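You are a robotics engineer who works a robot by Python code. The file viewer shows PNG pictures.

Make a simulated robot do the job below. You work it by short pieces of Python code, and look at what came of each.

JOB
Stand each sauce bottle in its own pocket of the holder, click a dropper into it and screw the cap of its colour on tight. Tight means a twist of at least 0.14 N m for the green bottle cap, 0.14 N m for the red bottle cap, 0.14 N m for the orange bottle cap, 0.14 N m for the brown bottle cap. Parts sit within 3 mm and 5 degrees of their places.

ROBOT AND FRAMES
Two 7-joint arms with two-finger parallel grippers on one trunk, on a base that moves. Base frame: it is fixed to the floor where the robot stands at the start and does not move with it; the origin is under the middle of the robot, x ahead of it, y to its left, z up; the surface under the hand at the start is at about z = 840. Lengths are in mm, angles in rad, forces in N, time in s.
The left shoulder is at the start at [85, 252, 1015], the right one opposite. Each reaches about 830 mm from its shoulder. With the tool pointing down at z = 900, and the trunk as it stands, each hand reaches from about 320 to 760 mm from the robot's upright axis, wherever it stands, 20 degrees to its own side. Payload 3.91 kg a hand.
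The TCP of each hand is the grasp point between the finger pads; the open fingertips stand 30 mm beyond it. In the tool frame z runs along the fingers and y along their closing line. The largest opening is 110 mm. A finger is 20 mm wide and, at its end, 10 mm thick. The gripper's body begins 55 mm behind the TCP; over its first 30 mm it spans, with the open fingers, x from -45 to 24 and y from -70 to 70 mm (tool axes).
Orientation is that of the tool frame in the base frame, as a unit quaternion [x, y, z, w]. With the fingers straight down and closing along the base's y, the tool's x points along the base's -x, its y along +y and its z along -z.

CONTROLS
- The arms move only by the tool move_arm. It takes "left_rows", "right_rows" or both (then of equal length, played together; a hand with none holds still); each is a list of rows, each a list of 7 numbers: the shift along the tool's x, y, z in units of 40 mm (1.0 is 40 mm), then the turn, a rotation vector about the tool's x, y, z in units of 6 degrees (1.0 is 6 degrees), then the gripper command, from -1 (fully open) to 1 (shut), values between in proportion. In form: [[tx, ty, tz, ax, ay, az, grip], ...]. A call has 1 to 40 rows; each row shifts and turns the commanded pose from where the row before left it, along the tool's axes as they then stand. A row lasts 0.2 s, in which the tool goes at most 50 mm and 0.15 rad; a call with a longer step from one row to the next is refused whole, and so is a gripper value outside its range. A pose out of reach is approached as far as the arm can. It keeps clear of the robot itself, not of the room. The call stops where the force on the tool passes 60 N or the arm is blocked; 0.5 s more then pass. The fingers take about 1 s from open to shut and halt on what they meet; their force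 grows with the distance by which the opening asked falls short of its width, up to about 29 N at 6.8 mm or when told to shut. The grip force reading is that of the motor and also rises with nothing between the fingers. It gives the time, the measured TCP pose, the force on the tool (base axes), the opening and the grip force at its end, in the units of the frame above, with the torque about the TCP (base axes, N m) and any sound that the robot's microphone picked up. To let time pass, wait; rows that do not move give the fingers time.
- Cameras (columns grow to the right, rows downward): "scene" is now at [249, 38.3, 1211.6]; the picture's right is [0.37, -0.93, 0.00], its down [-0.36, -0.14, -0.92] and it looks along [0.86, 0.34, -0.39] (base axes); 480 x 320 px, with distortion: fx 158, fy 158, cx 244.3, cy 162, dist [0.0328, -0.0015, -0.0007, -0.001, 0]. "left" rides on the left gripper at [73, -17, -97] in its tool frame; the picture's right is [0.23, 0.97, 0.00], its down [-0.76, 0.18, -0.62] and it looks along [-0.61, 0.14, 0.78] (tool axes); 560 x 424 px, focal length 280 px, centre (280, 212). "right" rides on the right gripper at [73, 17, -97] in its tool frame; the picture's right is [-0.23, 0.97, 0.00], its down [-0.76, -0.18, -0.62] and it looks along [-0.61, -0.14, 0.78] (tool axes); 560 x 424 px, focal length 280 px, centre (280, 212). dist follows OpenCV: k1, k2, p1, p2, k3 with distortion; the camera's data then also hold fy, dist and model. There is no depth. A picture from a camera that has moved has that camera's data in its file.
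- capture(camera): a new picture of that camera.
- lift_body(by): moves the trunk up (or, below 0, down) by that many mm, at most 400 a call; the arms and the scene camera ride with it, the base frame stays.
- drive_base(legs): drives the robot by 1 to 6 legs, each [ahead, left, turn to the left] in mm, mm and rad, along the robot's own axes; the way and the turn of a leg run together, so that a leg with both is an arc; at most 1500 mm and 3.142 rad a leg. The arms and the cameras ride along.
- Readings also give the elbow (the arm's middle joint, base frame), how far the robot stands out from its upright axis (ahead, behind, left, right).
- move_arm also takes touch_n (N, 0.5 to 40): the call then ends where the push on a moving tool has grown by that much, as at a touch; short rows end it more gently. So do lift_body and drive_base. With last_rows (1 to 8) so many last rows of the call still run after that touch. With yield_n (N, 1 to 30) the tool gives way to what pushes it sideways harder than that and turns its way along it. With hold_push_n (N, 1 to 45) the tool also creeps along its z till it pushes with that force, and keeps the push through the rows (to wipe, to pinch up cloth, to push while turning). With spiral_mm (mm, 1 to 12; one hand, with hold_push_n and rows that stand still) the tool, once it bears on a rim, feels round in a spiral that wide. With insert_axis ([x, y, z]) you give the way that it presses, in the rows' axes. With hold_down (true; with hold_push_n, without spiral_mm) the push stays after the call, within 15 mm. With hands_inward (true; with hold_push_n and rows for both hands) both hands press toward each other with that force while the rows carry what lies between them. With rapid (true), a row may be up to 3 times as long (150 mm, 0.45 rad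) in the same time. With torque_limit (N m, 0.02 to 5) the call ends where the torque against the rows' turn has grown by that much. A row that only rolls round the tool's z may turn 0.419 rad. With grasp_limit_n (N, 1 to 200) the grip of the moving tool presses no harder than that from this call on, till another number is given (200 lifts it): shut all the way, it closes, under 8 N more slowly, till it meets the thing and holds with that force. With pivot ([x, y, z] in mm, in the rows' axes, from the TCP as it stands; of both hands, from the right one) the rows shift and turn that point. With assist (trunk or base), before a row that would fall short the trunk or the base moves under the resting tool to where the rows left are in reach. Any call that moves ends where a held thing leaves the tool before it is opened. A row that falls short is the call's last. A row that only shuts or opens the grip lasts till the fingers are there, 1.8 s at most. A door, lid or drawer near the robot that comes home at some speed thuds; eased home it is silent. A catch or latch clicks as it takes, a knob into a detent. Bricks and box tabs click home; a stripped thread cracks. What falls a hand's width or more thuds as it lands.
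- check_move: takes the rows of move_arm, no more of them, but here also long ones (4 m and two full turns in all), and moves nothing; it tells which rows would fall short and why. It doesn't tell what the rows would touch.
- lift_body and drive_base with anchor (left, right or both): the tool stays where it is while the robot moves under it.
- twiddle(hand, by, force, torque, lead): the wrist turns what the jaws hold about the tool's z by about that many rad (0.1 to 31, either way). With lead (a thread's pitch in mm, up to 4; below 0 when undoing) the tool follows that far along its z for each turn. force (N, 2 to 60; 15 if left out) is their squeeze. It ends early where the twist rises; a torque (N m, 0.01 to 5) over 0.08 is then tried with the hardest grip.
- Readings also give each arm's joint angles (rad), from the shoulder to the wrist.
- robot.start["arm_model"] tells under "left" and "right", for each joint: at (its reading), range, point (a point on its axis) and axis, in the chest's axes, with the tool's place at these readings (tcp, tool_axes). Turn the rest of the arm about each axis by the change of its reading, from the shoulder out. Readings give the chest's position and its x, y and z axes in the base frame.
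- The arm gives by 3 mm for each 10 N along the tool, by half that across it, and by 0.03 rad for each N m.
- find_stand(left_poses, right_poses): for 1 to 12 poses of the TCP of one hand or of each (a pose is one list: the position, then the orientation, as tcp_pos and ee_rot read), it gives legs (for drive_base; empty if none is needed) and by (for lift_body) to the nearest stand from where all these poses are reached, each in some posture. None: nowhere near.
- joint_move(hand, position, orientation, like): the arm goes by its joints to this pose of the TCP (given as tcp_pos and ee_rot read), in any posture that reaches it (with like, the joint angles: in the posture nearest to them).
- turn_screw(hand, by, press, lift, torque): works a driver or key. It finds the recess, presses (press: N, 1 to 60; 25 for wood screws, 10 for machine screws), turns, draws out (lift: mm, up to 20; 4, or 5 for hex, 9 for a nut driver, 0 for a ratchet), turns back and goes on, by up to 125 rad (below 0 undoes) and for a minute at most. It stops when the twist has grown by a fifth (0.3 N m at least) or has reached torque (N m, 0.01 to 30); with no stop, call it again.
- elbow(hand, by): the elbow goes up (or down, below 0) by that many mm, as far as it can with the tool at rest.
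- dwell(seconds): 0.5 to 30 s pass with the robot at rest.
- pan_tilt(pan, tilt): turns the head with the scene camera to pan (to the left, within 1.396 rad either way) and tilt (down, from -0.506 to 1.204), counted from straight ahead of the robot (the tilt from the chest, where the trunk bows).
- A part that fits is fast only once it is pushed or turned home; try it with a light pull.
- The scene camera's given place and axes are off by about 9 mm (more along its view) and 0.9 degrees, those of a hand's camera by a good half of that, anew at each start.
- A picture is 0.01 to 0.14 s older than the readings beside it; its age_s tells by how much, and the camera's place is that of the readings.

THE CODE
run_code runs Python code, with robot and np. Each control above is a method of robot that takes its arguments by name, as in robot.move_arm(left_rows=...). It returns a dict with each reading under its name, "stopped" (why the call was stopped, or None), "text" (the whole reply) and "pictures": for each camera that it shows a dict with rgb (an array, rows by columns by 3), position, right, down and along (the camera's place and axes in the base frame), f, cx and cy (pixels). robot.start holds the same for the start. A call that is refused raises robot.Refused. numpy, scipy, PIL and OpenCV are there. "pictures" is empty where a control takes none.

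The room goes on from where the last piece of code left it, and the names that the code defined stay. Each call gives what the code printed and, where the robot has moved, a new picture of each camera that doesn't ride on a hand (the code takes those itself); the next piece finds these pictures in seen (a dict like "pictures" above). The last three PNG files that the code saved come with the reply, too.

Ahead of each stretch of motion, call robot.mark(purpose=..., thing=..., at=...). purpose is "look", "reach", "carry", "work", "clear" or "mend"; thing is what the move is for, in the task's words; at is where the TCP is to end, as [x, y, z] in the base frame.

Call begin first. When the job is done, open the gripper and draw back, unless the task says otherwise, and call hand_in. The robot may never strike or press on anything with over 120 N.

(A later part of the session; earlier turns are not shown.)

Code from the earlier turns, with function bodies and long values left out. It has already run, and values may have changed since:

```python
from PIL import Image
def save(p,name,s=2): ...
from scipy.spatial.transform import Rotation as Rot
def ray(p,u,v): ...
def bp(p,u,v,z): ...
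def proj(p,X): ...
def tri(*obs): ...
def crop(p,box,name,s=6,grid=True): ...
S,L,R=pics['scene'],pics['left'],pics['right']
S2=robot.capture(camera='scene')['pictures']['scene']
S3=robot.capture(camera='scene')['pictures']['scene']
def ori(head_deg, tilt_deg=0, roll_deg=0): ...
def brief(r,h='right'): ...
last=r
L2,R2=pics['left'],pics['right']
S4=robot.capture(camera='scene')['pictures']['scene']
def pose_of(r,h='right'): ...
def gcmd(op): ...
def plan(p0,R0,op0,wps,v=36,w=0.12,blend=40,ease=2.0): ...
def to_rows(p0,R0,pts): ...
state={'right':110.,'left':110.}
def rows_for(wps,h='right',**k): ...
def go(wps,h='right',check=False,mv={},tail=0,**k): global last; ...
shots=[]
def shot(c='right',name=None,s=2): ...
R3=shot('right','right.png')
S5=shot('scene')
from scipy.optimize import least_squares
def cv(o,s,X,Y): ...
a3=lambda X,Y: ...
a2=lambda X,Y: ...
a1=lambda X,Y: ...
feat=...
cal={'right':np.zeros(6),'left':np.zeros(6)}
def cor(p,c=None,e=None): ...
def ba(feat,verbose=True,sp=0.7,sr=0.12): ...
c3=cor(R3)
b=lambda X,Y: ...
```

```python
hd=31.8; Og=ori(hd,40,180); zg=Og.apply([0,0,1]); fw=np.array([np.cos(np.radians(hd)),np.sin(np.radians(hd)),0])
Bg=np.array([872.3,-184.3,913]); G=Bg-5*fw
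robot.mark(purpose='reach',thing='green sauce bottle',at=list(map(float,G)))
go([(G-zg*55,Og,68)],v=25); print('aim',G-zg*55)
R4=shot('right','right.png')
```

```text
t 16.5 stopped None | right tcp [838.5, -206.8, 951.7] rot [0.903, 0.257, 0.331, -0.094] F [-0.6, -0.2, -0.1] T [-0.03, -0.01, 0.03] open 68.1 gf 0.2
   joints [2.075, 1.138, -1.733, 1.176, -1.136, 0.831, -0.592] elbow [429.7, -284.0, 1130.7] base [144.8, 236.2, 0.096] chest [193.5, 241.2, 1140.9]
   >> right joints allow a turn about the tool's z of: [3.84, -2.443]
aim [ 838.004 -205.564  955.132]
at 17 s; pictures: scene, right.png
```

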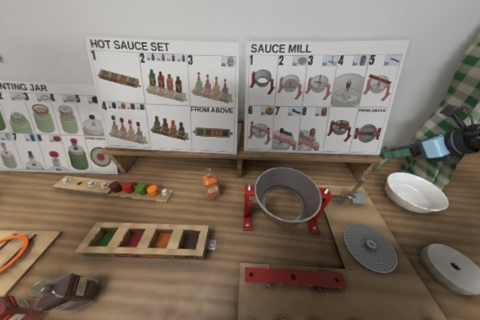

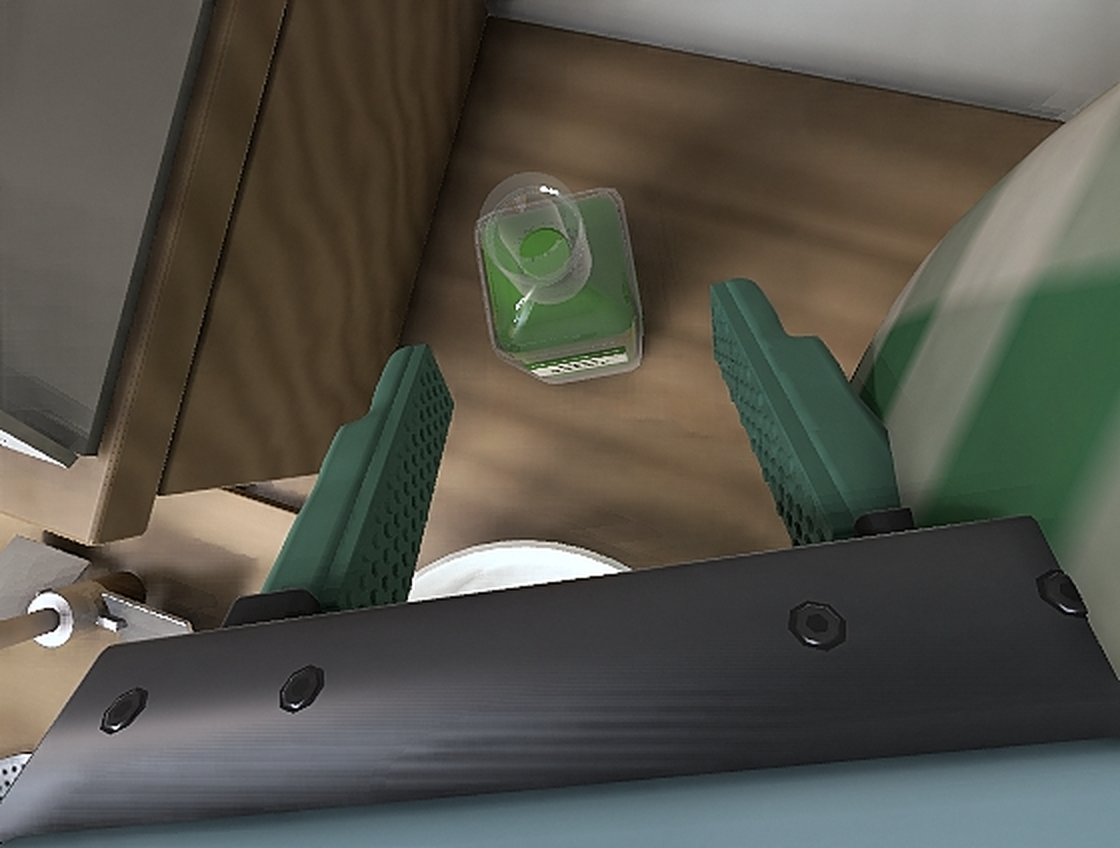

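```python
crop(R4,(225,75,335,200),'a.png',9)
crop(R4,(0,255,125,345),'b.png',8)
```

```text
at 17 s; pictures: a.png, b.png
```

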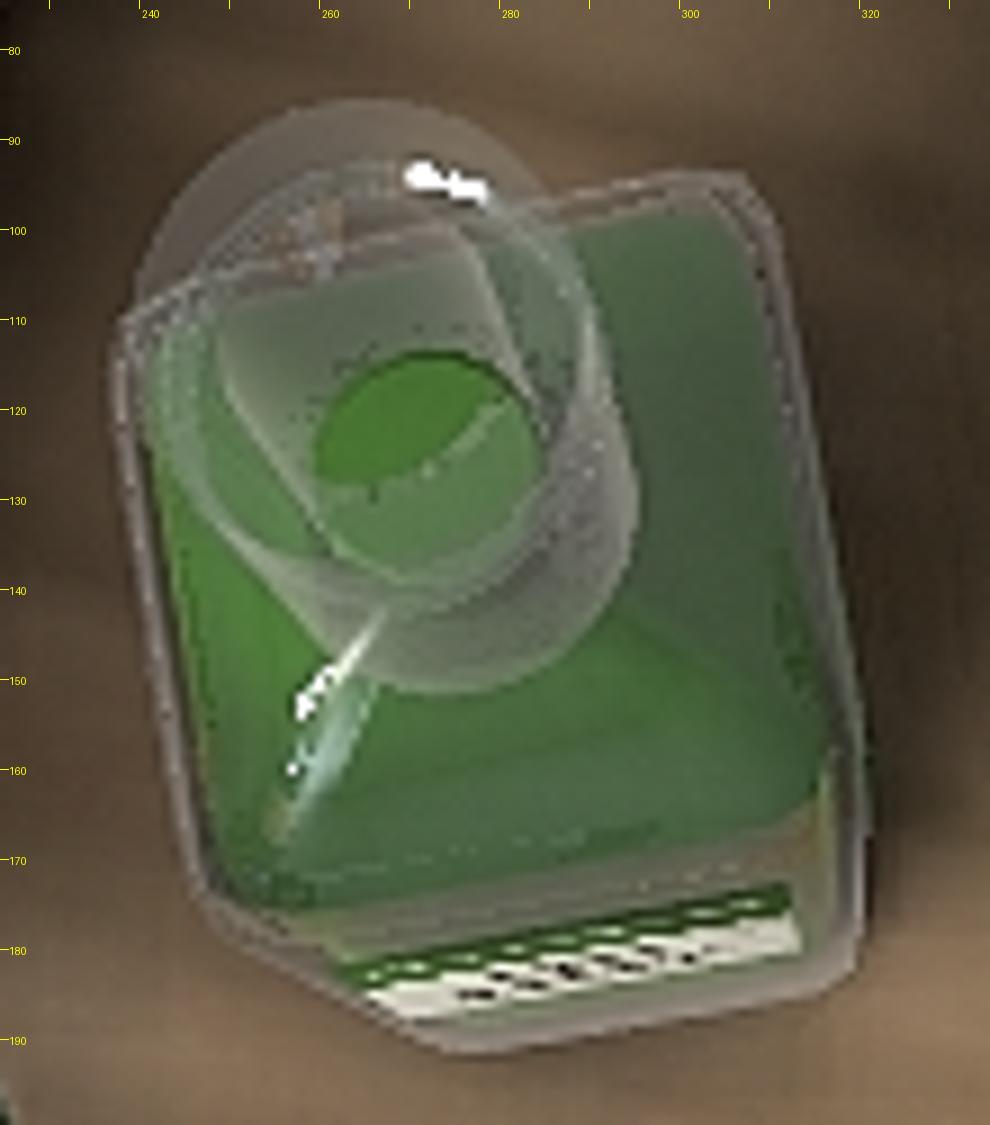

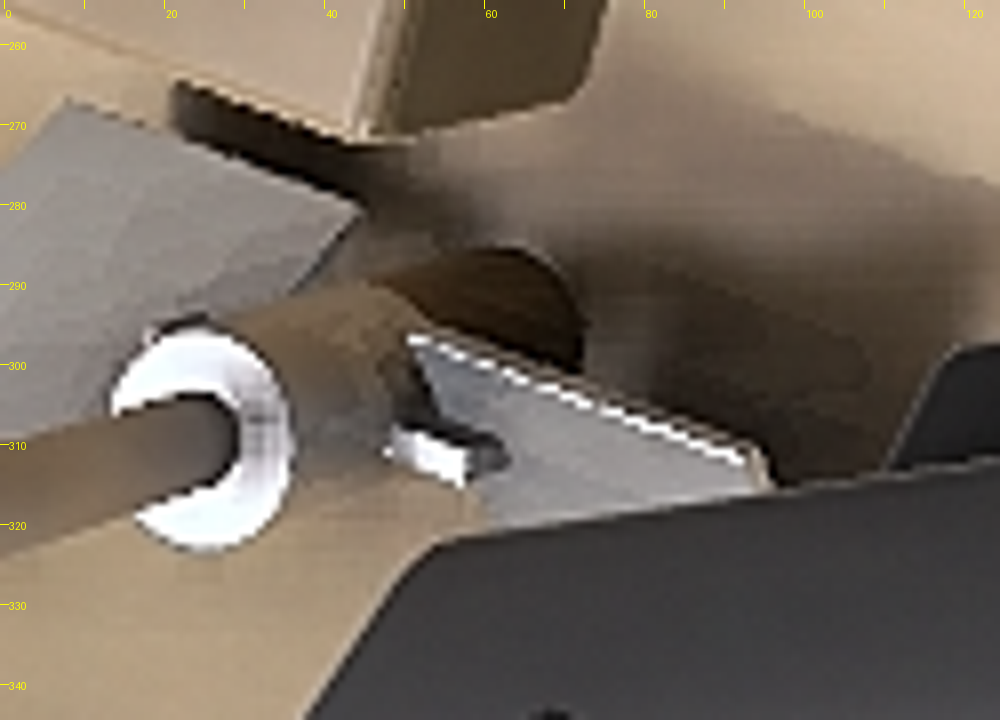

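```python
b3=lambda X,Y:(R3,*cv((230,45),10,X,Y)); b4=lambda X,Y:(R4,*cv((225,75),9,X,Y)); a4=lambda X,Y:(R4,*cv((0,255),8,X,Y))
feat['gliq']=[b3(382,385),b4(430,468)]; feat['gneck']=[b3(330,250),b4(362,330)]
feat['bl1'].append(a4(68,98)); feat['bl2'].append(a4(748,452))
P,E=ba(feat)
c4=cor(R4)
for z in (845,): print(z,bp(c4,*b4(450,1062)[1:],z),bp(c4,*b4(862,982)[1:],z))
for z in (920,925): print(z,bp(c4,*b4(100,310)[1:],z),bp(c4,*b4(765,155)[1:],z),bp(c4,*b4(200,945)[1:],z))
def toolpt(p,x): return p['tp']+p['tR'].apply(x)
for y in (-34,34):
    print(proj(c4,[toolpt(R4,[10,y,30]),toolpt(R4,[-10,y,30])]),proj(R4,[toolpt(R4,[10,y,30]),toolpt(R4,[-10,y,30])]))
crop(R4,(180,160,250,230),'a.png',12); crop(R4,(335,125,405,195),'b.png',12)
```

```text
cal {'right': array([-3.456, -0.347,  0.438, -0.286,  0.276, -0.138]), 'left': array([ 0., -0.,  0.,  0.,  0., -0.])} sd [2.263 2.257 3.363 0.257 0.261 0.233 3.5   3.5   3.5   0.4   0.4   0.4  ] rms px 0.15135793490918406
shaft [686.  -35.9 960.5] [0.1, 0.1, 0.5]
bfl [736.7  48.8 853.3] [0.1, 0.2, 0.2]
bfr [ 752.4 -106.7  855. ] [0.2, 0.2]
scr [578.3  78.5 853.5] [0.1, 0.1]
fnr [565.8  65.2 849.1] [0.2, 0.3]
ffl [662.8  99.4 850.7] [0.1, 0.2]
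bl1 [694.7  16.6 861.9] [0.1, 0.1, 0.2, 0.1]
bl2 [705.  -86.4 877.9] [0.1, 0.6, 0.3]
lscr [558.7 266.9 853.8] [0.2, 0.2]
lf1 [547.1 252.9 848.6] [0.0, 0.0]
lf2 [544.3 278.3 849.1] [0.0, 0.0]
disc [552.6 -49.7 869. ] [0.2, 0.2]
bic [490.   25.4 854.3] [0.2, 0.3]
stud [614.3  83.3 992.7] [0.3, 0.3]
gliq [ 868.4 -187.2  952.4] [0.1, 0.1]
gneck [ 868.8 -187.   969.6] [0.2, 0.1]
[[ 0.341  0.196 -0.293 -0.052  0.001  0.015]
 [-0.118  0.16   0.038 -0.004 -0.016 -0.004]
 [ 0.054 -0.143 -0.037 -0.003  0.004  0.017]
 [-0.393 -0.23   0.315  0.035  0.032 -0.042]]
845 [ 842.994 -179.774  845.   ] [ 863.331 -212.212  845.   ]
920 [ 878.213 -154.638  920.   ] [ 900.622 -191.041  920.   ] [ 843.003 -175.876  920.   ]
925 [ 876.966 -156.815  925.   ] [ 898.649 -192.039  925.   ] [ 842.898 -177.366  925.   ]
[[218.283 166.454]
 [230.982 196.905]] [[213.199 167.569]
 [226.37  197.879]]
[[350.422 138.999]
 [353.006 173.674]] [[344.269 139.768]
 [347.574 174.346]]
at 17 s; pictures: a.png, b.png
```

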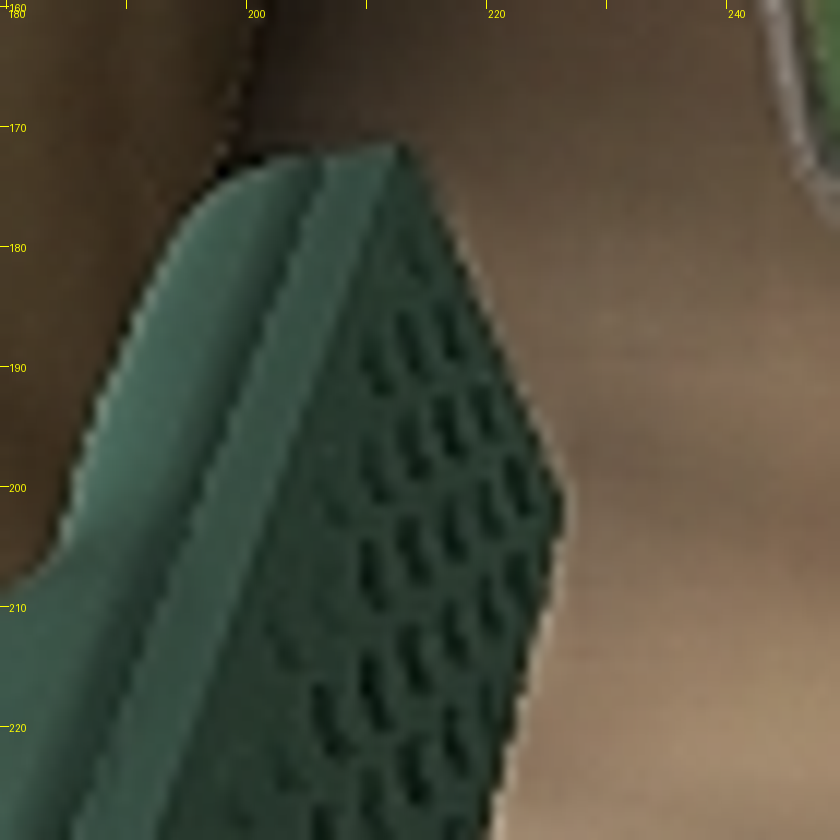

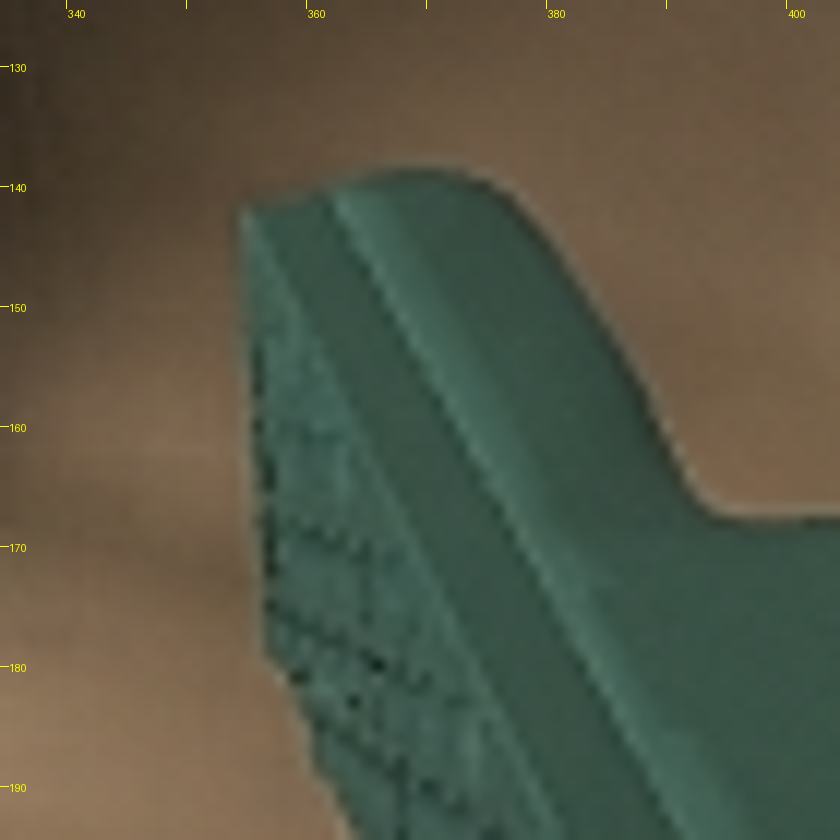

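```python
crop(R,(150,165,220,235),'a.png',12); crop(R,(380,115,450,185),'b.png',12)
```

```text
at 17 s; pictures: a.png, b.png
```

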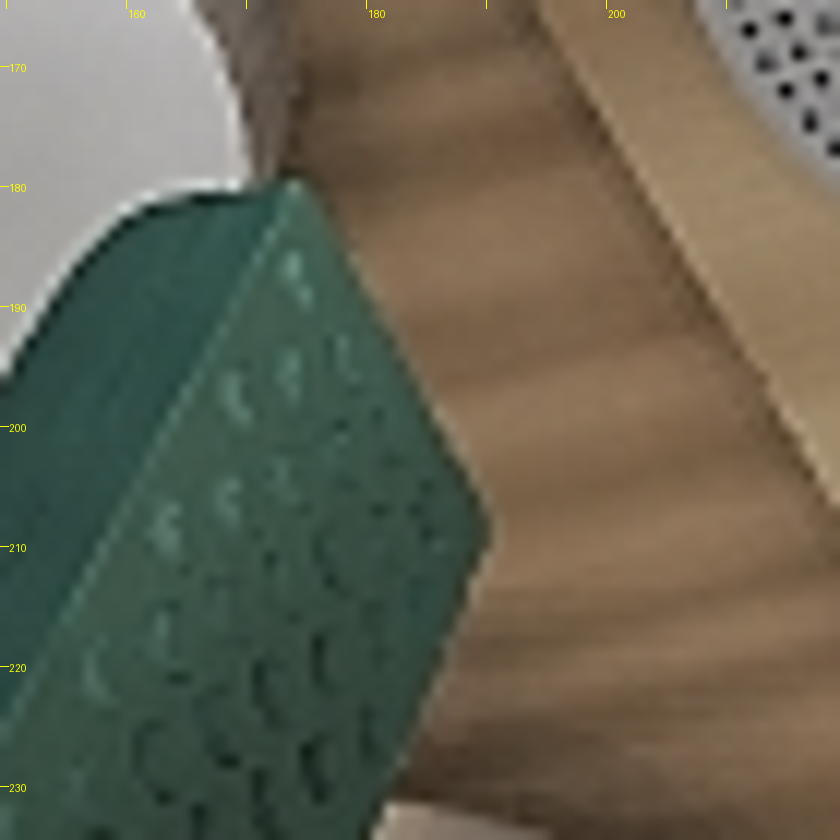

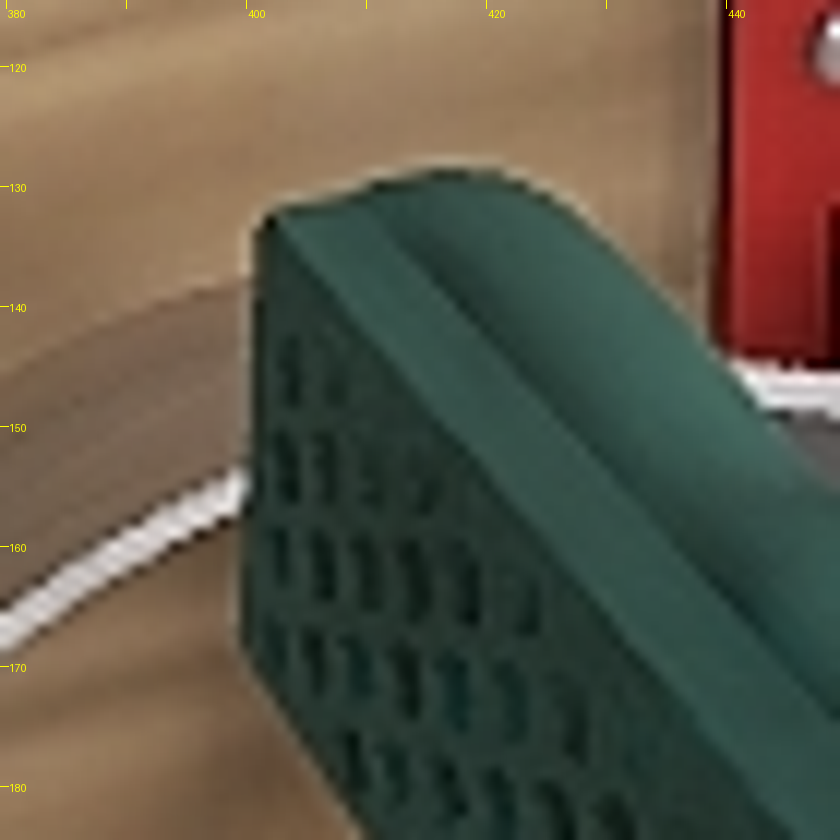

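```python
fing=[(68.1,1,-1,213,171),(68.1,-1,-1,226.7,201),(68.1,1,1,354.6,141.3),(68.1,-1,1,356.4,178.7),
      (110.2,1,-1,174.3,178.8),(110.2,-1,-1,190.6,208.3),(110.2,1,1,400.8,132),(110.2,-1,1,399.4,168.7)]
# nominal right camera in the tool frame
camT={'position':R4['tR'].inv().apply(R4['position']-R4['tp']),'f':R4['f'],'cx':R4['cx'],'cy':R4['cy'],'cam':'right'}
for k in ('right','down','along'): camT[k]=R4['tR'].inv().apply(R4[k])
print(camT)
for p in shots:
    if p['cam']=='right': print(p['tR'].inv().apply(p['position']-p['tp']),p['tR'].inv().apply(p['along']))
def ba(feat,verbose=True,sp=0.7,sr=0.12):
    names=list(feat); ps=[]
    for n in names:
        for o in feat[n]:
            if not any(o[0] is q for q in ps): ps.append(o[0])
    idx=lambda p:[i for i,q in enumerate(ps) if q is p][0]
    X0=np.array([tri(*[(cor(o[0]),o[1],o[2]) for o in feat[n]])[0] for n in names])
    ob=[(j,idx(o[0]),o[1],o[2]) for j,n in enumerate(names) for o in feat[n]]
    def un(x): return {'right':x[:6],'left':x[6:12]},x[12:12+6*len(ps)].reshape(-1,6),x[12+6*len(ps):-3].reshape(-1,3),x[-3:]
    def f(x):
        c,e,X,g=un(x); cs=[cor(p,c[p['cam']],e[i]) for i,p in enumerate(ps)]
        PR=[proj(cc,X) for cc in cs]
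        res=[(PR[i][j]-(u,v))/0.5 for j,i,u,v in ob]
        fr=(proj(cor(camT,c['right']),[[sx*(10+g[0]),sy*(op/2+g[1]),30+g[2]] for op,sx,sy,u,v in fing])-np.array(fing)[:,3:])/0.5
        return np.r_[np.ravel(res),fr.ravel(),g/[1,1,1.5],x[:12]/np.tile([3.5,3.5,3.5,.4,.4,.4],2),(e/[sp,sp,sp,sr,sr,sr]).ravel()]
    s=least_squares(f,np.r_[cal['right'],cal['left'],np.zeros(6*len(ps)),X0.ravel(),0,0,0],loss='soft_l1')
    c,e,X,g=un(s.x); cov=np.linalg.inv(s.jac.T@s.jac)
    print('cal',c,'g',g,'sd',np.sqrt(np.diag(cov))[:12],'rms px',np.sqrt(np.mean(s.fun[:2*len(ob)]**2))*.5, 'finger res',s.fun[2*len(ob):2*len(ob)+2*len(fing)]*.5)
    if verbose:
        for j,n in enumerate(names): print(n,X[j].round(1),[round(float(np.linalg.norm(s.fun[2*k:2*k+2]))*.5,1) for k,o in enumerate(ob) if o[0]==j])
        print(e)
    cal.update(c); return dict(zip(names,X)),{id(p):e[i] for i,p in enumerate(ps)}
P,E=ba(feat)
c4=cor(R4)
for z in (840,843): print(z,bp(c4,*b4(450,1062)[1:],z),bp(c4,*b4(862,982)[1:],z))
for z in (920,925): print(z,bp(c4,*b4(100,310)[1:],z),bp(c4,*b4(765,155)[1:],z),bp(c4,*b4(200,945)[1:],z))
```

```text
{'position': array([ 73.19 ,  16.847, -98.535]), 'f': 279.7, 'cx': 280.0, 'cy': 212.0, 'cam': 'right', 'right': array([-0.227,  0.974,  0.002]), 'down': array([-0.761, -0.176, -0.624]), 'along': array([-0.608, -0.144,  0.781])}
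[ 73.45   16.766 -95.135] [-0.606 -0.142  0.783]
[ 73.19   16.847 -98.535] [-0.608 -0.144  0.781]
cal {'right': array([-3.034, -2.419,  4.955, -0.315,  0.325, -0.129]), 'left': array([ 0.,  0.,  0.,  0., -0.,  0.])} g [-0.112  0.906 -1.097] sd [0.601 1.247 1.791 0.223 0.21  0.112 3.5   3.5   3.5   0.4   0.4   0.4  ] rms px 0.14941666590635314 finger res [ 0.128 -0.314 -0.175  0.503 -0.324  0.309  0.181 -1.701  0.084 -0.132
 -0.046 -0.019  0.186 -0.013 -0.116  0.253]
shaft [687.8 -35.2 955.8] [0.1, 0.1, 0.4]
bfl [738.5  49.5 848.5] [0.1, 0.2, 0.2]
bfr [ 754.3 -106.   850.1] [0.2, 0.2]
scr [580.1  79.2 848.6] [0.1, 0.1]
fnr [567.5  65.9 844.3] [0.2, 0.3]
ffl [664.5 100.1 845.9] [0.1, 0.2]
bl1 [696.4  17.3 857.1] [0.2, 0.1, 0.2, 0.1]
bl2 [706.7 -85.7 873.2] [0.1, 0.6, 0.3]
lscr [560.3 267.6 849.2] [0.1, 0.2]
lf1 [548.7 253.6 844. ] [0.0, 0.0]
lf2 [545.9 278.9 844.5] [0.1, 0.1]
disc [554.4 -49.1 864. ] [0.2, 0.2]
bic [491.8  25.9 849.3] [0.2, 0.3]
stud [616.   83.9 987.9] [0.3, 0.4]
gliq [ 870.3 -186.4  947.7] [0.1, 0.1]
gneck [ 870.7 -186.2  964.9] [0.2, 0.1]
[[ 0.291  0.251 -0.287 -0.053 -0.001  0.005]
 [-0.099  0.197  0.009 -0.009 -0.012 -0.014]
 [ 0.133 -0.118  0.017 -0.007  0.017  0.018]
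 [-0.274 -0.165  0.317  0.028  0.038 -0.047]]
840 [ 844.864 -178.896  840.   ] [ 865.241 -211.4    840.   ]
843 [ 844.822 -179.444  843.   ] [ 864.933 -211.523  843.   ]
920 [ 878.952 -155.757  920.   ] [ 900.706 -191.078  920.   ] [ 844.783 -176.356  920.   ]
925 [ 877.706 -157.929  925.   ] [ 898.734 -192.071  925.   ] [ 844.678 -177.84   925.   ]
at 17 s; pictures: none, as the robot has not moved
```

```python
r=robot.capture(camera='right'); print(r.keys(), r['text']); p=r['pictures']['right']
print(p['position'],R4['position'],p['along'],R4['along'])
for pp,tp,q in [(R,[430,43.6,1160.7],[0,1,0,.001]),(R2,[570.5,318.5,1278.1],[-0.048,0.999,0.001,-0.001])]:
    Q=Rot.from_quat(q); print(Q.inv().apply(pp['position']-tp),Q.inv().apply(pp['along']),Q.inv().apply(pp['right']))
print(robot.start['text'])
```

```text
dict_keys(['stopped', 'text', 'taken', 'pictures']) taken
[ 840.7 -225.2 1074.2] [ 840.7 -225.2 1074.2] [-0.041  0.143 -0.989] [-0.041  0.143 -0.989]
[ 72.005  15.4   -97.644] [-0.606 -0.141  0.783] [-0.227  0.974  0.   ]
[ 72.36   17.504 -97.626] [-0.607 -0.144  0.781] [-0.227  0.974  0.003]
time_s: 0.0
left_tcp_pos: [418.0, 452.3, 1125.3]
left_ee_rot: [0.0, 1.0, 0.0, 0.001]
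left_contact_force: [0.1, 0.1, -0.3]
left_torque: [-0.02, 0.04, 0.0]
left_opening: 110.0
left_finger_force: 0.1
left_joint angles: [0.466, 2.147, 0.564, 1.595, 2.182, -1.885, 0.333]
left_elbow: [137.8, 521.1, 1205.1]
right_tcp_pos: [430.0, 43.6, 1160.7]
right_ee_rot: [0.0, 1.0, 0.0, 0.001]
right_contact_force: [0.2, 0.0, 1.1]
right_torque: [0.0, -0.01, 0.01]
right_opening: 110.2
right_finger_force: 0.0
right_joint angles: [2.766, -0.007, -1.276, 1.192, -1.082, 2.011, -1.742]
right_elbow: [358.1, -221.0, 1205.9]
trunk travel left (down, up): [-275.0, 239.0]
robot x, y, heading: [-0.4, 1.1, 0.001]
stands out: [476.0, 319.0, 598.0, 313.0]
chest position: [68.2, 0.4, 1025.4]
chest axes: [[0.82, 0.0, -0.5723], [0.0, 1.0, 0.0], [0.5723, 0.0, 0.82]]
head pan, tilt: [0.375, 0.403]
at 17 s; pictures: none, as the robot has not moved
```

```python
def mount(h):
    s=1 if h=='right' else -1
    rt=np.array([-17*s,73,0.]); rt/=np.linalg.norm(rt); al=np.array([-0.6075,-0.1415*s,0.7816]); al/=np.linalg.norm(al)
    return np.array([73,17*s,-97.]),np.stack([rt,np.cross(al,rt),al],1)
mp,mM=mount('right'); camT.update(position=mp,right=mM[:,0],down=mM[:,1],along=mM[:,2]); print(mM.T)
def tcp_from(p,h='right'):
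    mp,mM=mount(h); M=np.stack([p['right'],p['down'],p['along']],1); Q=Rot.from_matrix(M@mM.T)
    return np.array(p['position'])-Q.apply(mp),Q
for p in (R,R2,R3,R4): p['tp'],p['tR']=tcp_from(p); print(p['tp'],p['tR'].as_quat())
P,E=ba(feat,False); print(P['gliq'],P['gneck'],P['bfl'],P['lf1'])
def now(h='right'):
    return tcp_from(robot.capture(camera=h)['pictures'][h],h)
def rows_for(wps,h='right',**k):
    p0,R0=now(h)
    return to_rows(p0,R0,plan(p0,R0,state[h],wps,**k))
def shot(c='right',name=None,s=2):
    p=dict(robot.capture(camera=c)['pictures'][c]); p['cam']=c
    if c!='scene': p['tp'],p['tR']=tcp_from(p,c)
    shots.append(p)
    if name: save(p,name,s)
    return p
Bg=np.array([*P['gneck'][:2],911]); G=Bg-5*fw
robot.mark(purpose='reach',thing='green sauce bottle',at=list(map(float,G)))
go([(G,Og,60)],v=20,tail=1); print('aim',G,'is',now()[0])
R5=shot('right','right.png')
```

```text
[[-0.227  0.974  0.   ]
 [-0.761 -0.177 -0.624]
 [-0.608 -0.142  0.782]]
[ 430.782   42.024 1161.183] [ 0.  1.  0. -0.]
[ 571.075  318.779 1278.743] [-0.048  0.999 -0.    -0.001]
[ 792.498 -233.216 1018.978] [ 0.912  0.226  0.332 -0.083]
[ 837.508 -206.94   953.025] [ 0.903  0.257  0.331 -0.095]
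cal {'right': array([-3.512, -1.592,  3.928, -0.293,  0.312, -0.147]), 'left': array([0., 0., 0., 0., 0., 0.])} g [-0.115  0.909 -0.759] sd [0.599 1.134 1.68  0.22  0.209 0.111 3.5   3.5   3.5   0.4   0.4   0.4  ] rms px 0.1493082147847024 finger res [ 0.171 -0.307 -0.168  0.531 -0.282  0.291  0.196 -1.729  0.081 -0.109
 -0.079  0.031  0.164 -0.027 -0.153  0.217]
[ 869.23  -186.502  949.433] [ 869.642 -186.367  966.654] [737.821  49.085 850.101] [548.282 252.973 845.486]
t 18.2 stopped None | right tcp [867.2, -188.8, 910.8] rot [0.903, 0.259, 0.329, -0.093] F [0.9, 0.8, -0.2] T [0.01, 0.0, 0.02] open 59.9 gf 0.0
   joints [1.97, 1.014, -1.71, 1.03, -1.089, 0.773, -0.658] elbow [461.0, -251.3, 1113.5] base [144.9, 236.2, 0.096] chest [193.6, 241.2, 1140.9]
   >> right joints allow a turn about the tool's z of: [4.014, -2.269]
aim [ 865.392 -189.002  911.   ] is [ 865.885 -188.262  911.707]
at 18 s; pictures: scene, right.png
```

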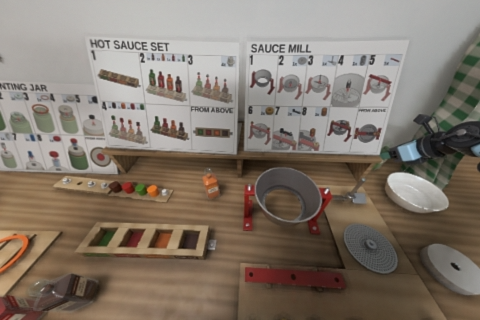

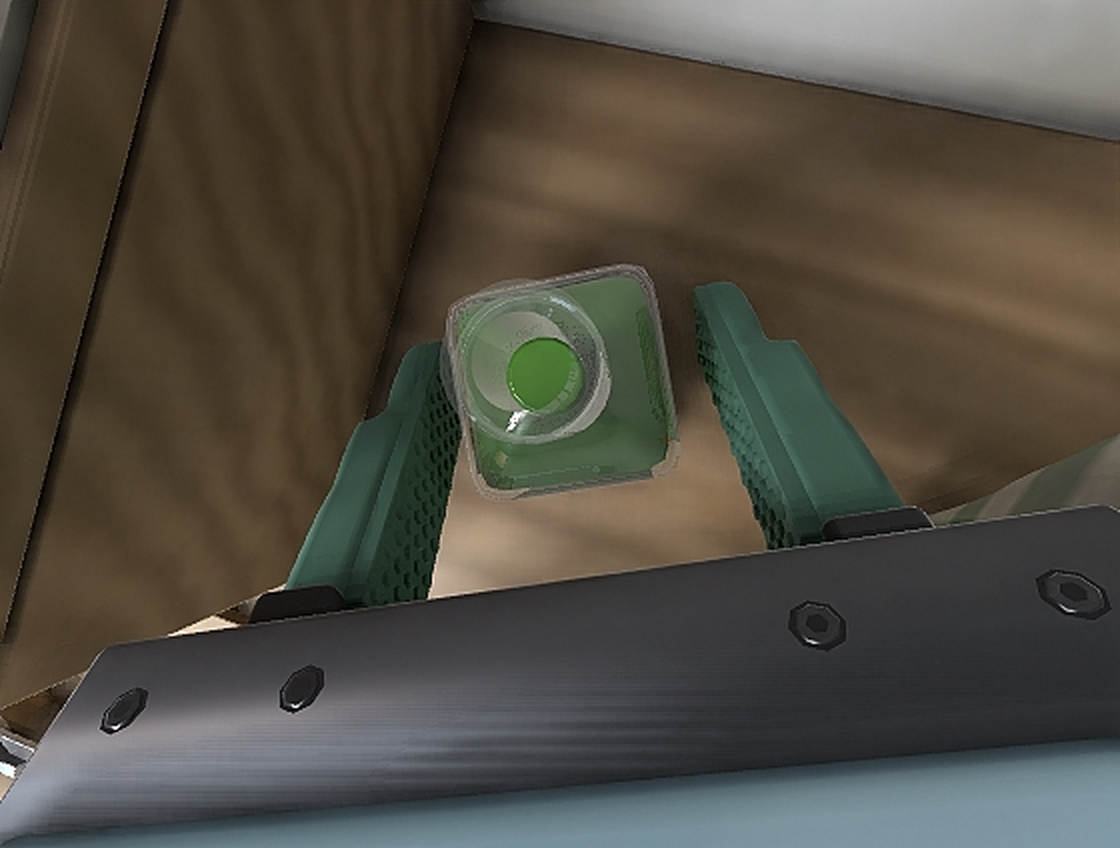

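```python
def grip(op,h='right',**k):
    global last
    r=robot.move_arm(**{h+'_rows':[[0,0,0,0,0,0,gcmd(op)]]},**k); last=r; state[h]=op; brief(r,h); return r
robot.mark(purpose='reach',thing='green sauce bottle',at=list(map(float,G)))
grip(0)
R6=shot('right','right.png'); print(R6['tp'])
def V(h): return list(ori(h,0).as_quat())
poses=[[466,617,915]+list(ori(95.6,40,180).as_quat()),[330,680,905]+V(-100),[330,680,1050]+V(-100),[362,583,905]+V(-100),[648,402,905]+V(-55),[594,830,865]+V(-84),[624,552,865]+V(-84),[486,407,1050]+V(-84),[466,617,1000]+V(-84)]
print(robot.find_stand(right_poses=poses)['text'])
```

```text
t 19.2 stopped None | right tcp [867.0, -188.8, 910.8] rot [0.904, 0.259, 0.329, -0.092] F [-0.4, 0.2, 0.7] T [0.01, -0.02, -0.01] open 41.9 gf 28.5
   joints [1.97, 1.014, -1.71, 1.031, -1.091, 0.771, -0.658] elbow [461.0, -251.3, 1113.5] base [144.9, 236.2, 0.096] chest [193.5, 241.2, 1140.9]
   >> right joints allow a turn about the tool's z of: [4.014, -2.269]
[ 865.689 -188.179  911.788]
legs: [[0.0, 300.0, 0.0], [0.0, 0.0, 0.262]]
by: 0.0
at 19 s; pictures: scene, right.png
```

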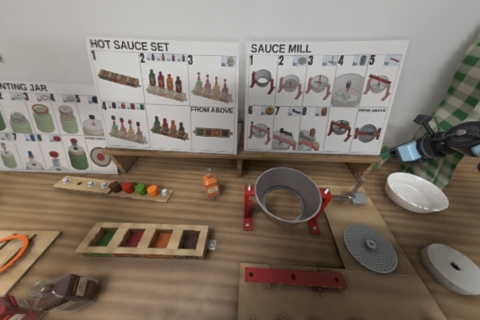

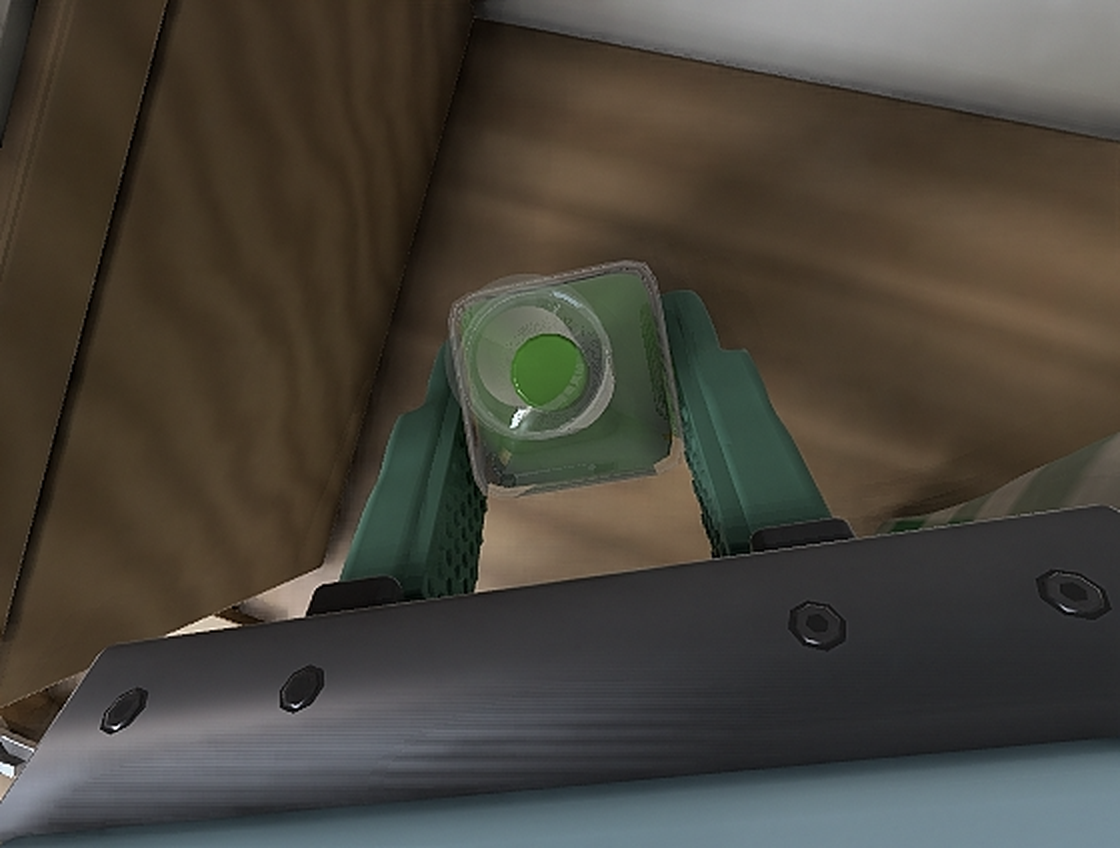

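```python
Oc=ori(95.6,40,180)
wp=[(G+[-4,-3,30],Og,0),([770,-235,1060],ori(36,40,180),0),([680,-130,1105],ori(65,40,180),0),([600,10,1105],Oc,0)]
go(wp,check=True,v=30,ease=3)
```

```text
20 rows: every row is in reach
at 19 s; pictures: scene
```

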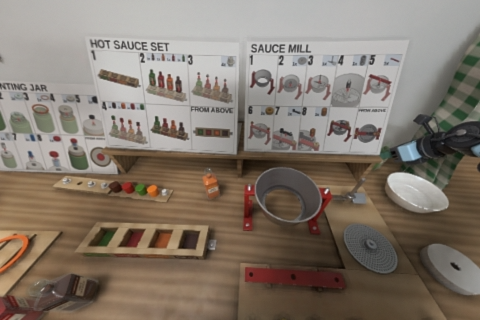

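```python
robot.mark(purpose='carry',thing='green sauce bottle',at=[600,10,1105])
go(wp,v=30,ease=3)
R7=shot('right','right.png')
robot.mark(purpose='look',thing='way to the holder',at=[600,10,1105])
r=robot.pan_tilt(pan=1.0,tilt=0.75); last=r; print(r['head pan, tilt'],r['stands out'])
S6=shot('scene','a.png',3)
```

```text
t 23.7 stopped None | right tcp [600.1, 9.7, 1106.2] rot [0.631, 0.696, 0.23, -0.254] F [-0.4, 0.7, -2.5] T [-0.04, -0.02, 0.02] open 41.8 gf 28.5
   joints [2.405, 1.267, -1.618, 1.948, -0.829, 1.342, -0.873] elbow [384.4, -303.2, 1173.0] base [144.9, 236.2, 0.096] chest [193.1, 240.3, 1139.4]
   >> right joints allow a turn about the tool's z of: [4.014, -2.094]
[1.0, 0.75] [488.0, 293.0, 581.0, 629.0]
at 25 s; pictures: scene, right.png, a.png
```

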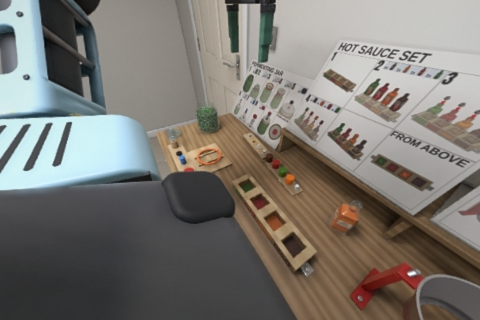

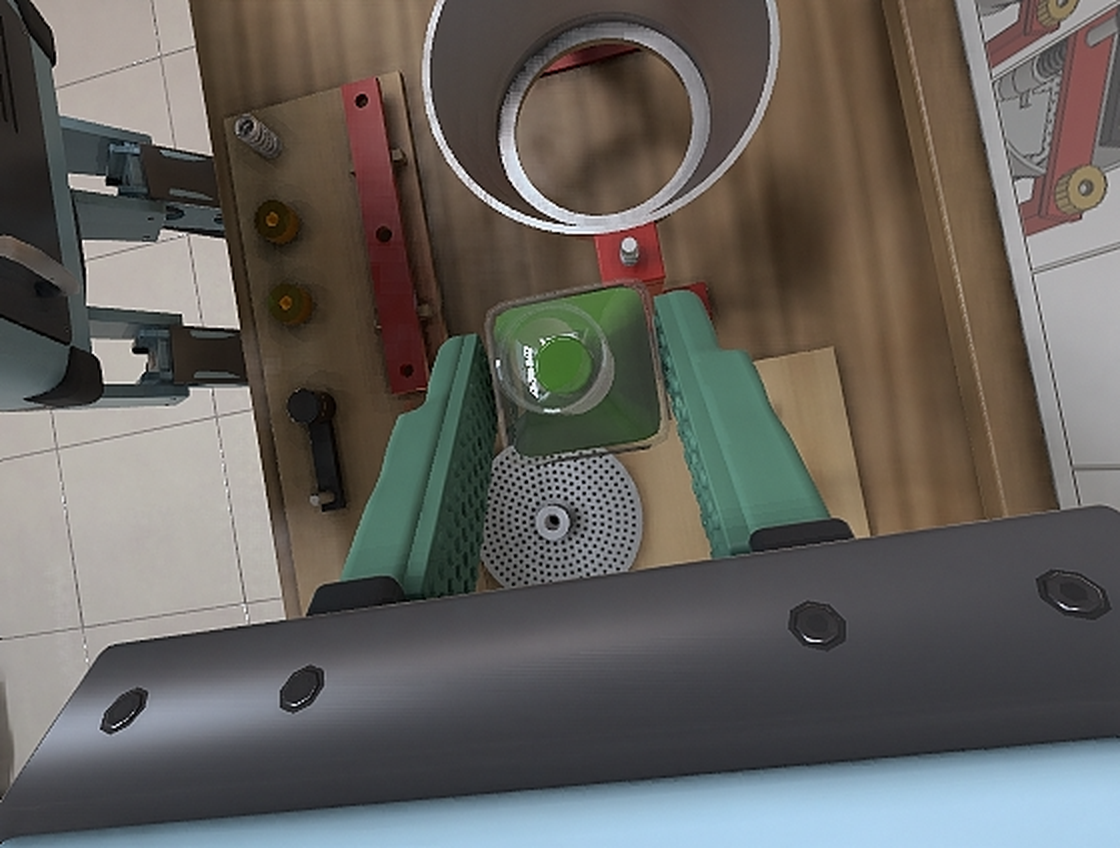

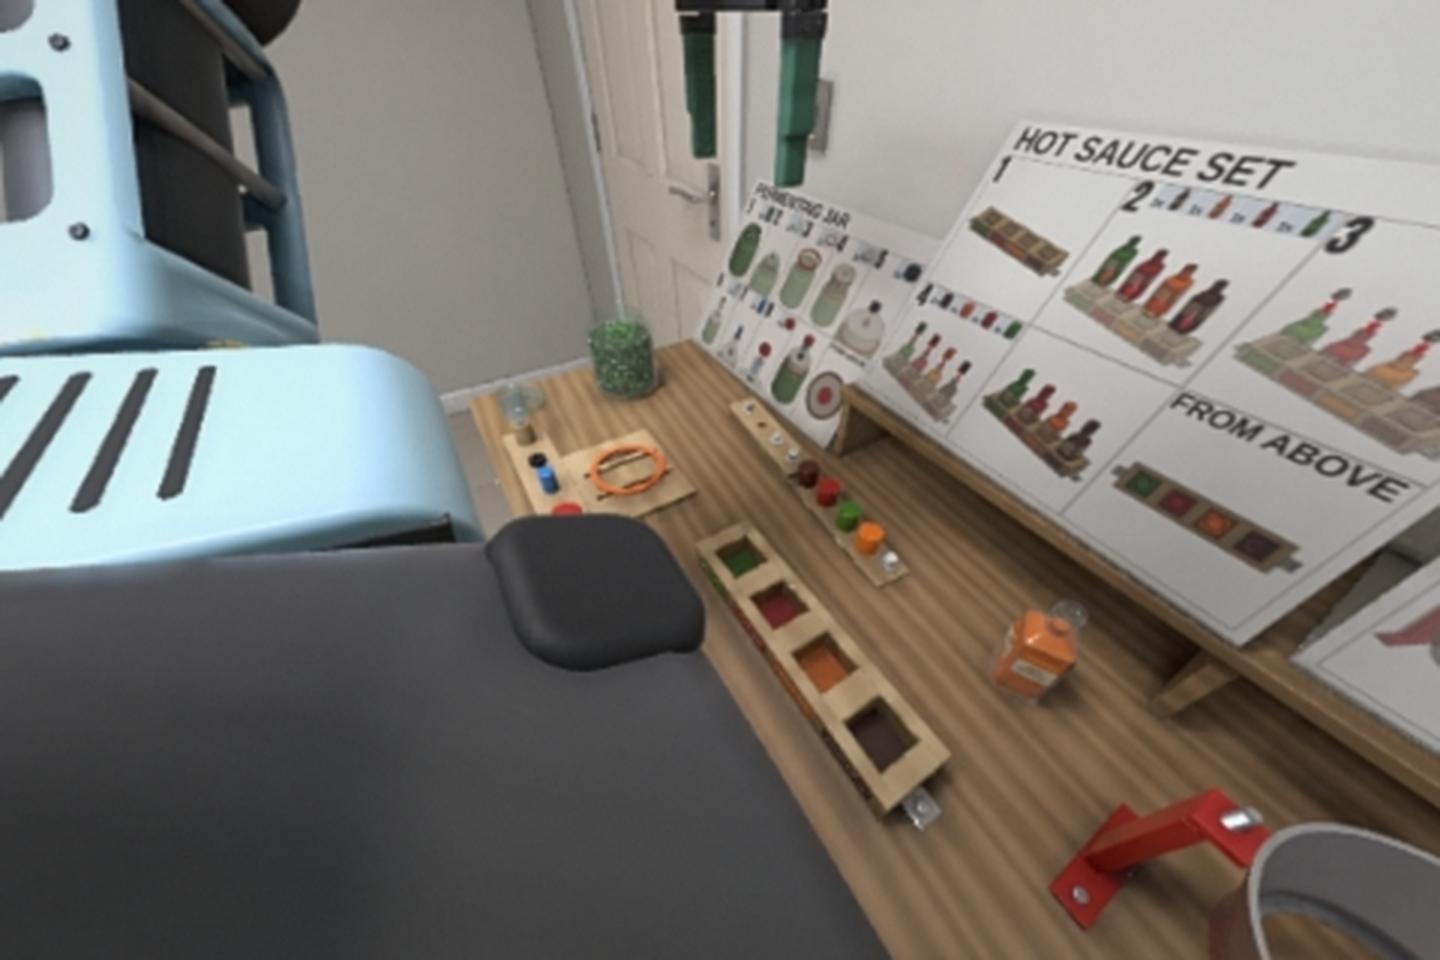

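```python
R8=shot('right')
box=(200,120,380,280)
ims=[Image.fromarray(p['rgb']).crop(box).resize((720,640),Image.BICUBIC) for p in (R5,R6,R7,R8)]
W=Image.new('RGB',(1440,1280))
for i,im in enumerate(ims): W.paste(im,((i%2)*720,(i//2)*640))
W.save('a.png'); brief(last)
```

```text
t 25.3 stopped None | right tcp [600.5, 10.0, 1106.3] rot [0.631, 0.696, 0.23, -0.254] F [-0.3, 0.3, -1.8] T [0.01, 0.0, 0.01] open 41.8 gf 29.0
   joints [2.405, 1.267, -1.618, 1.946, -0.831, 1.34, -0.871] elbow [384.6, -304.2, 1173.6] base [144.9, 236.2, 0.096] chest [193.2, 240.4, 1139.4]
at 25 s; pictures: a.png
```

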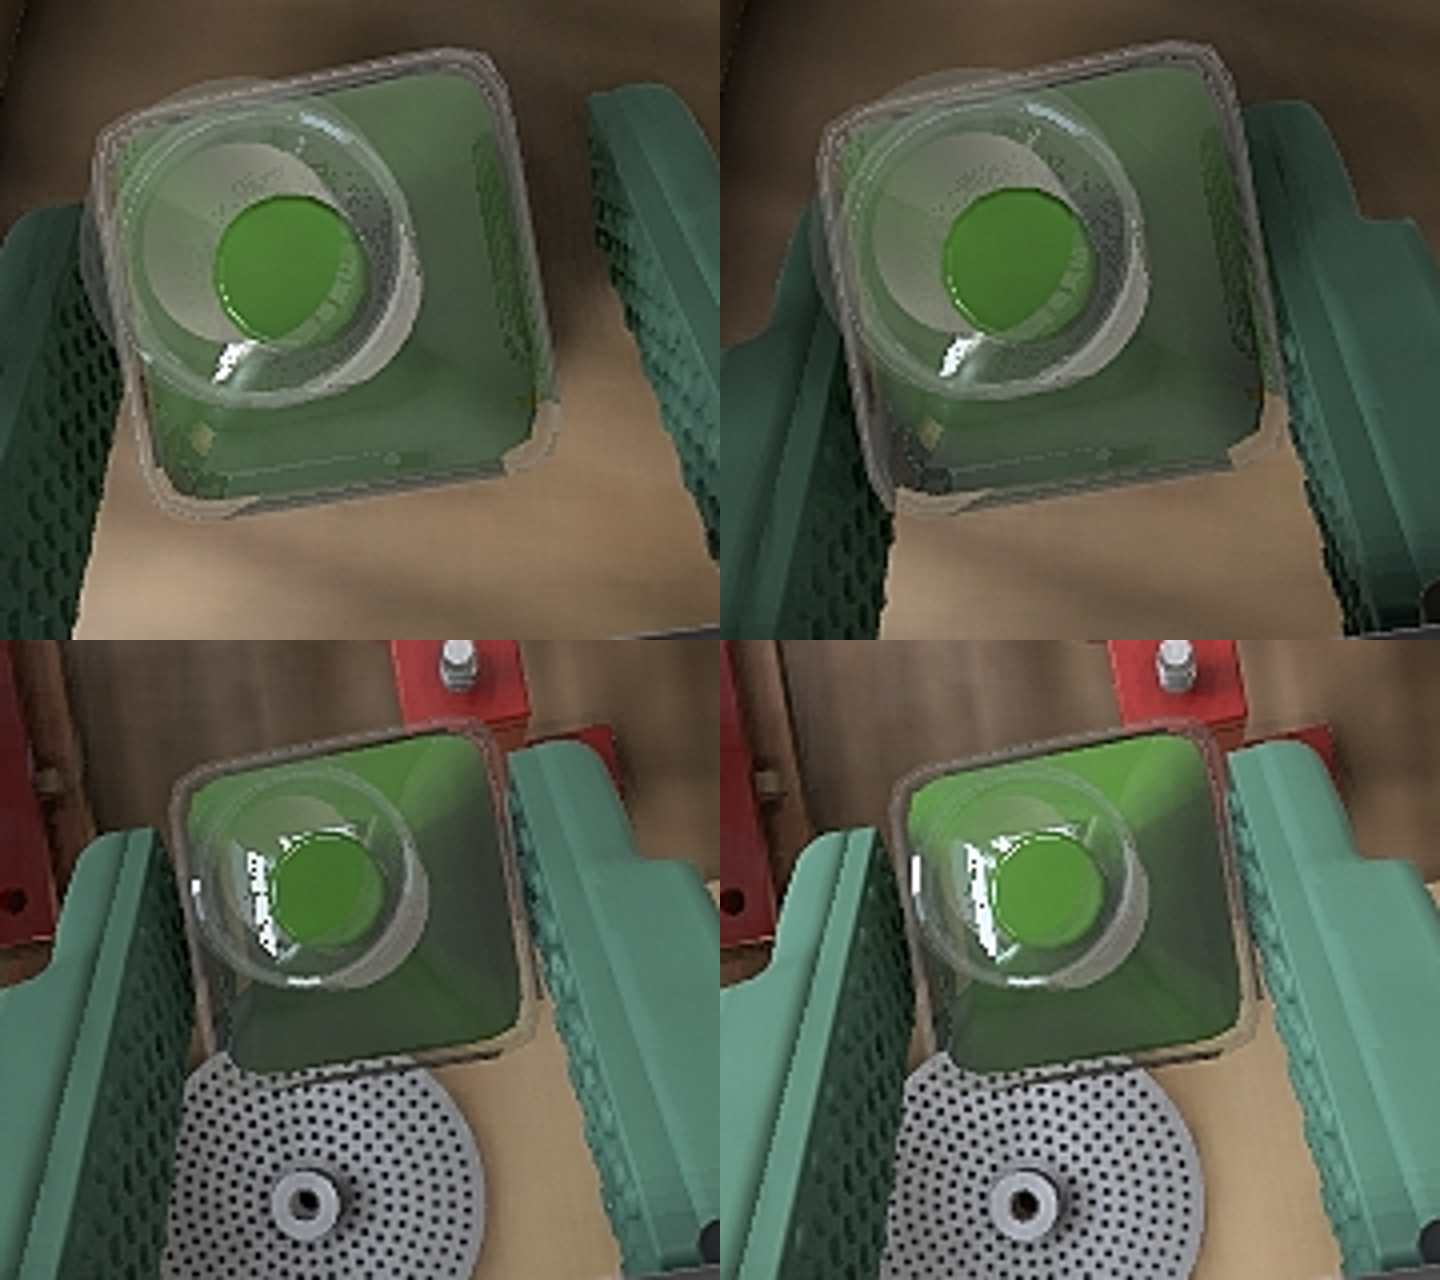

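```python
robot.mark(purpose='look',thing='holder',at=[600,10,1105])
r=robot.pan_tilt(pan=-0.5,tilt=0.75); last=r; print(r['head pan, tilt'])
S7=shot('scene'); crop(S7,(160,60,400,240),'a.png',5)
R9=shot('right')
print(np.abs(R9['rgb'][140:230,245:330].astype(int)-R8['rgb'][140:230,245:330]).mean())
```

```text
[-0.501, 0.75]
9.479259259259258
at 27 s; pictures: scene, a.png
```

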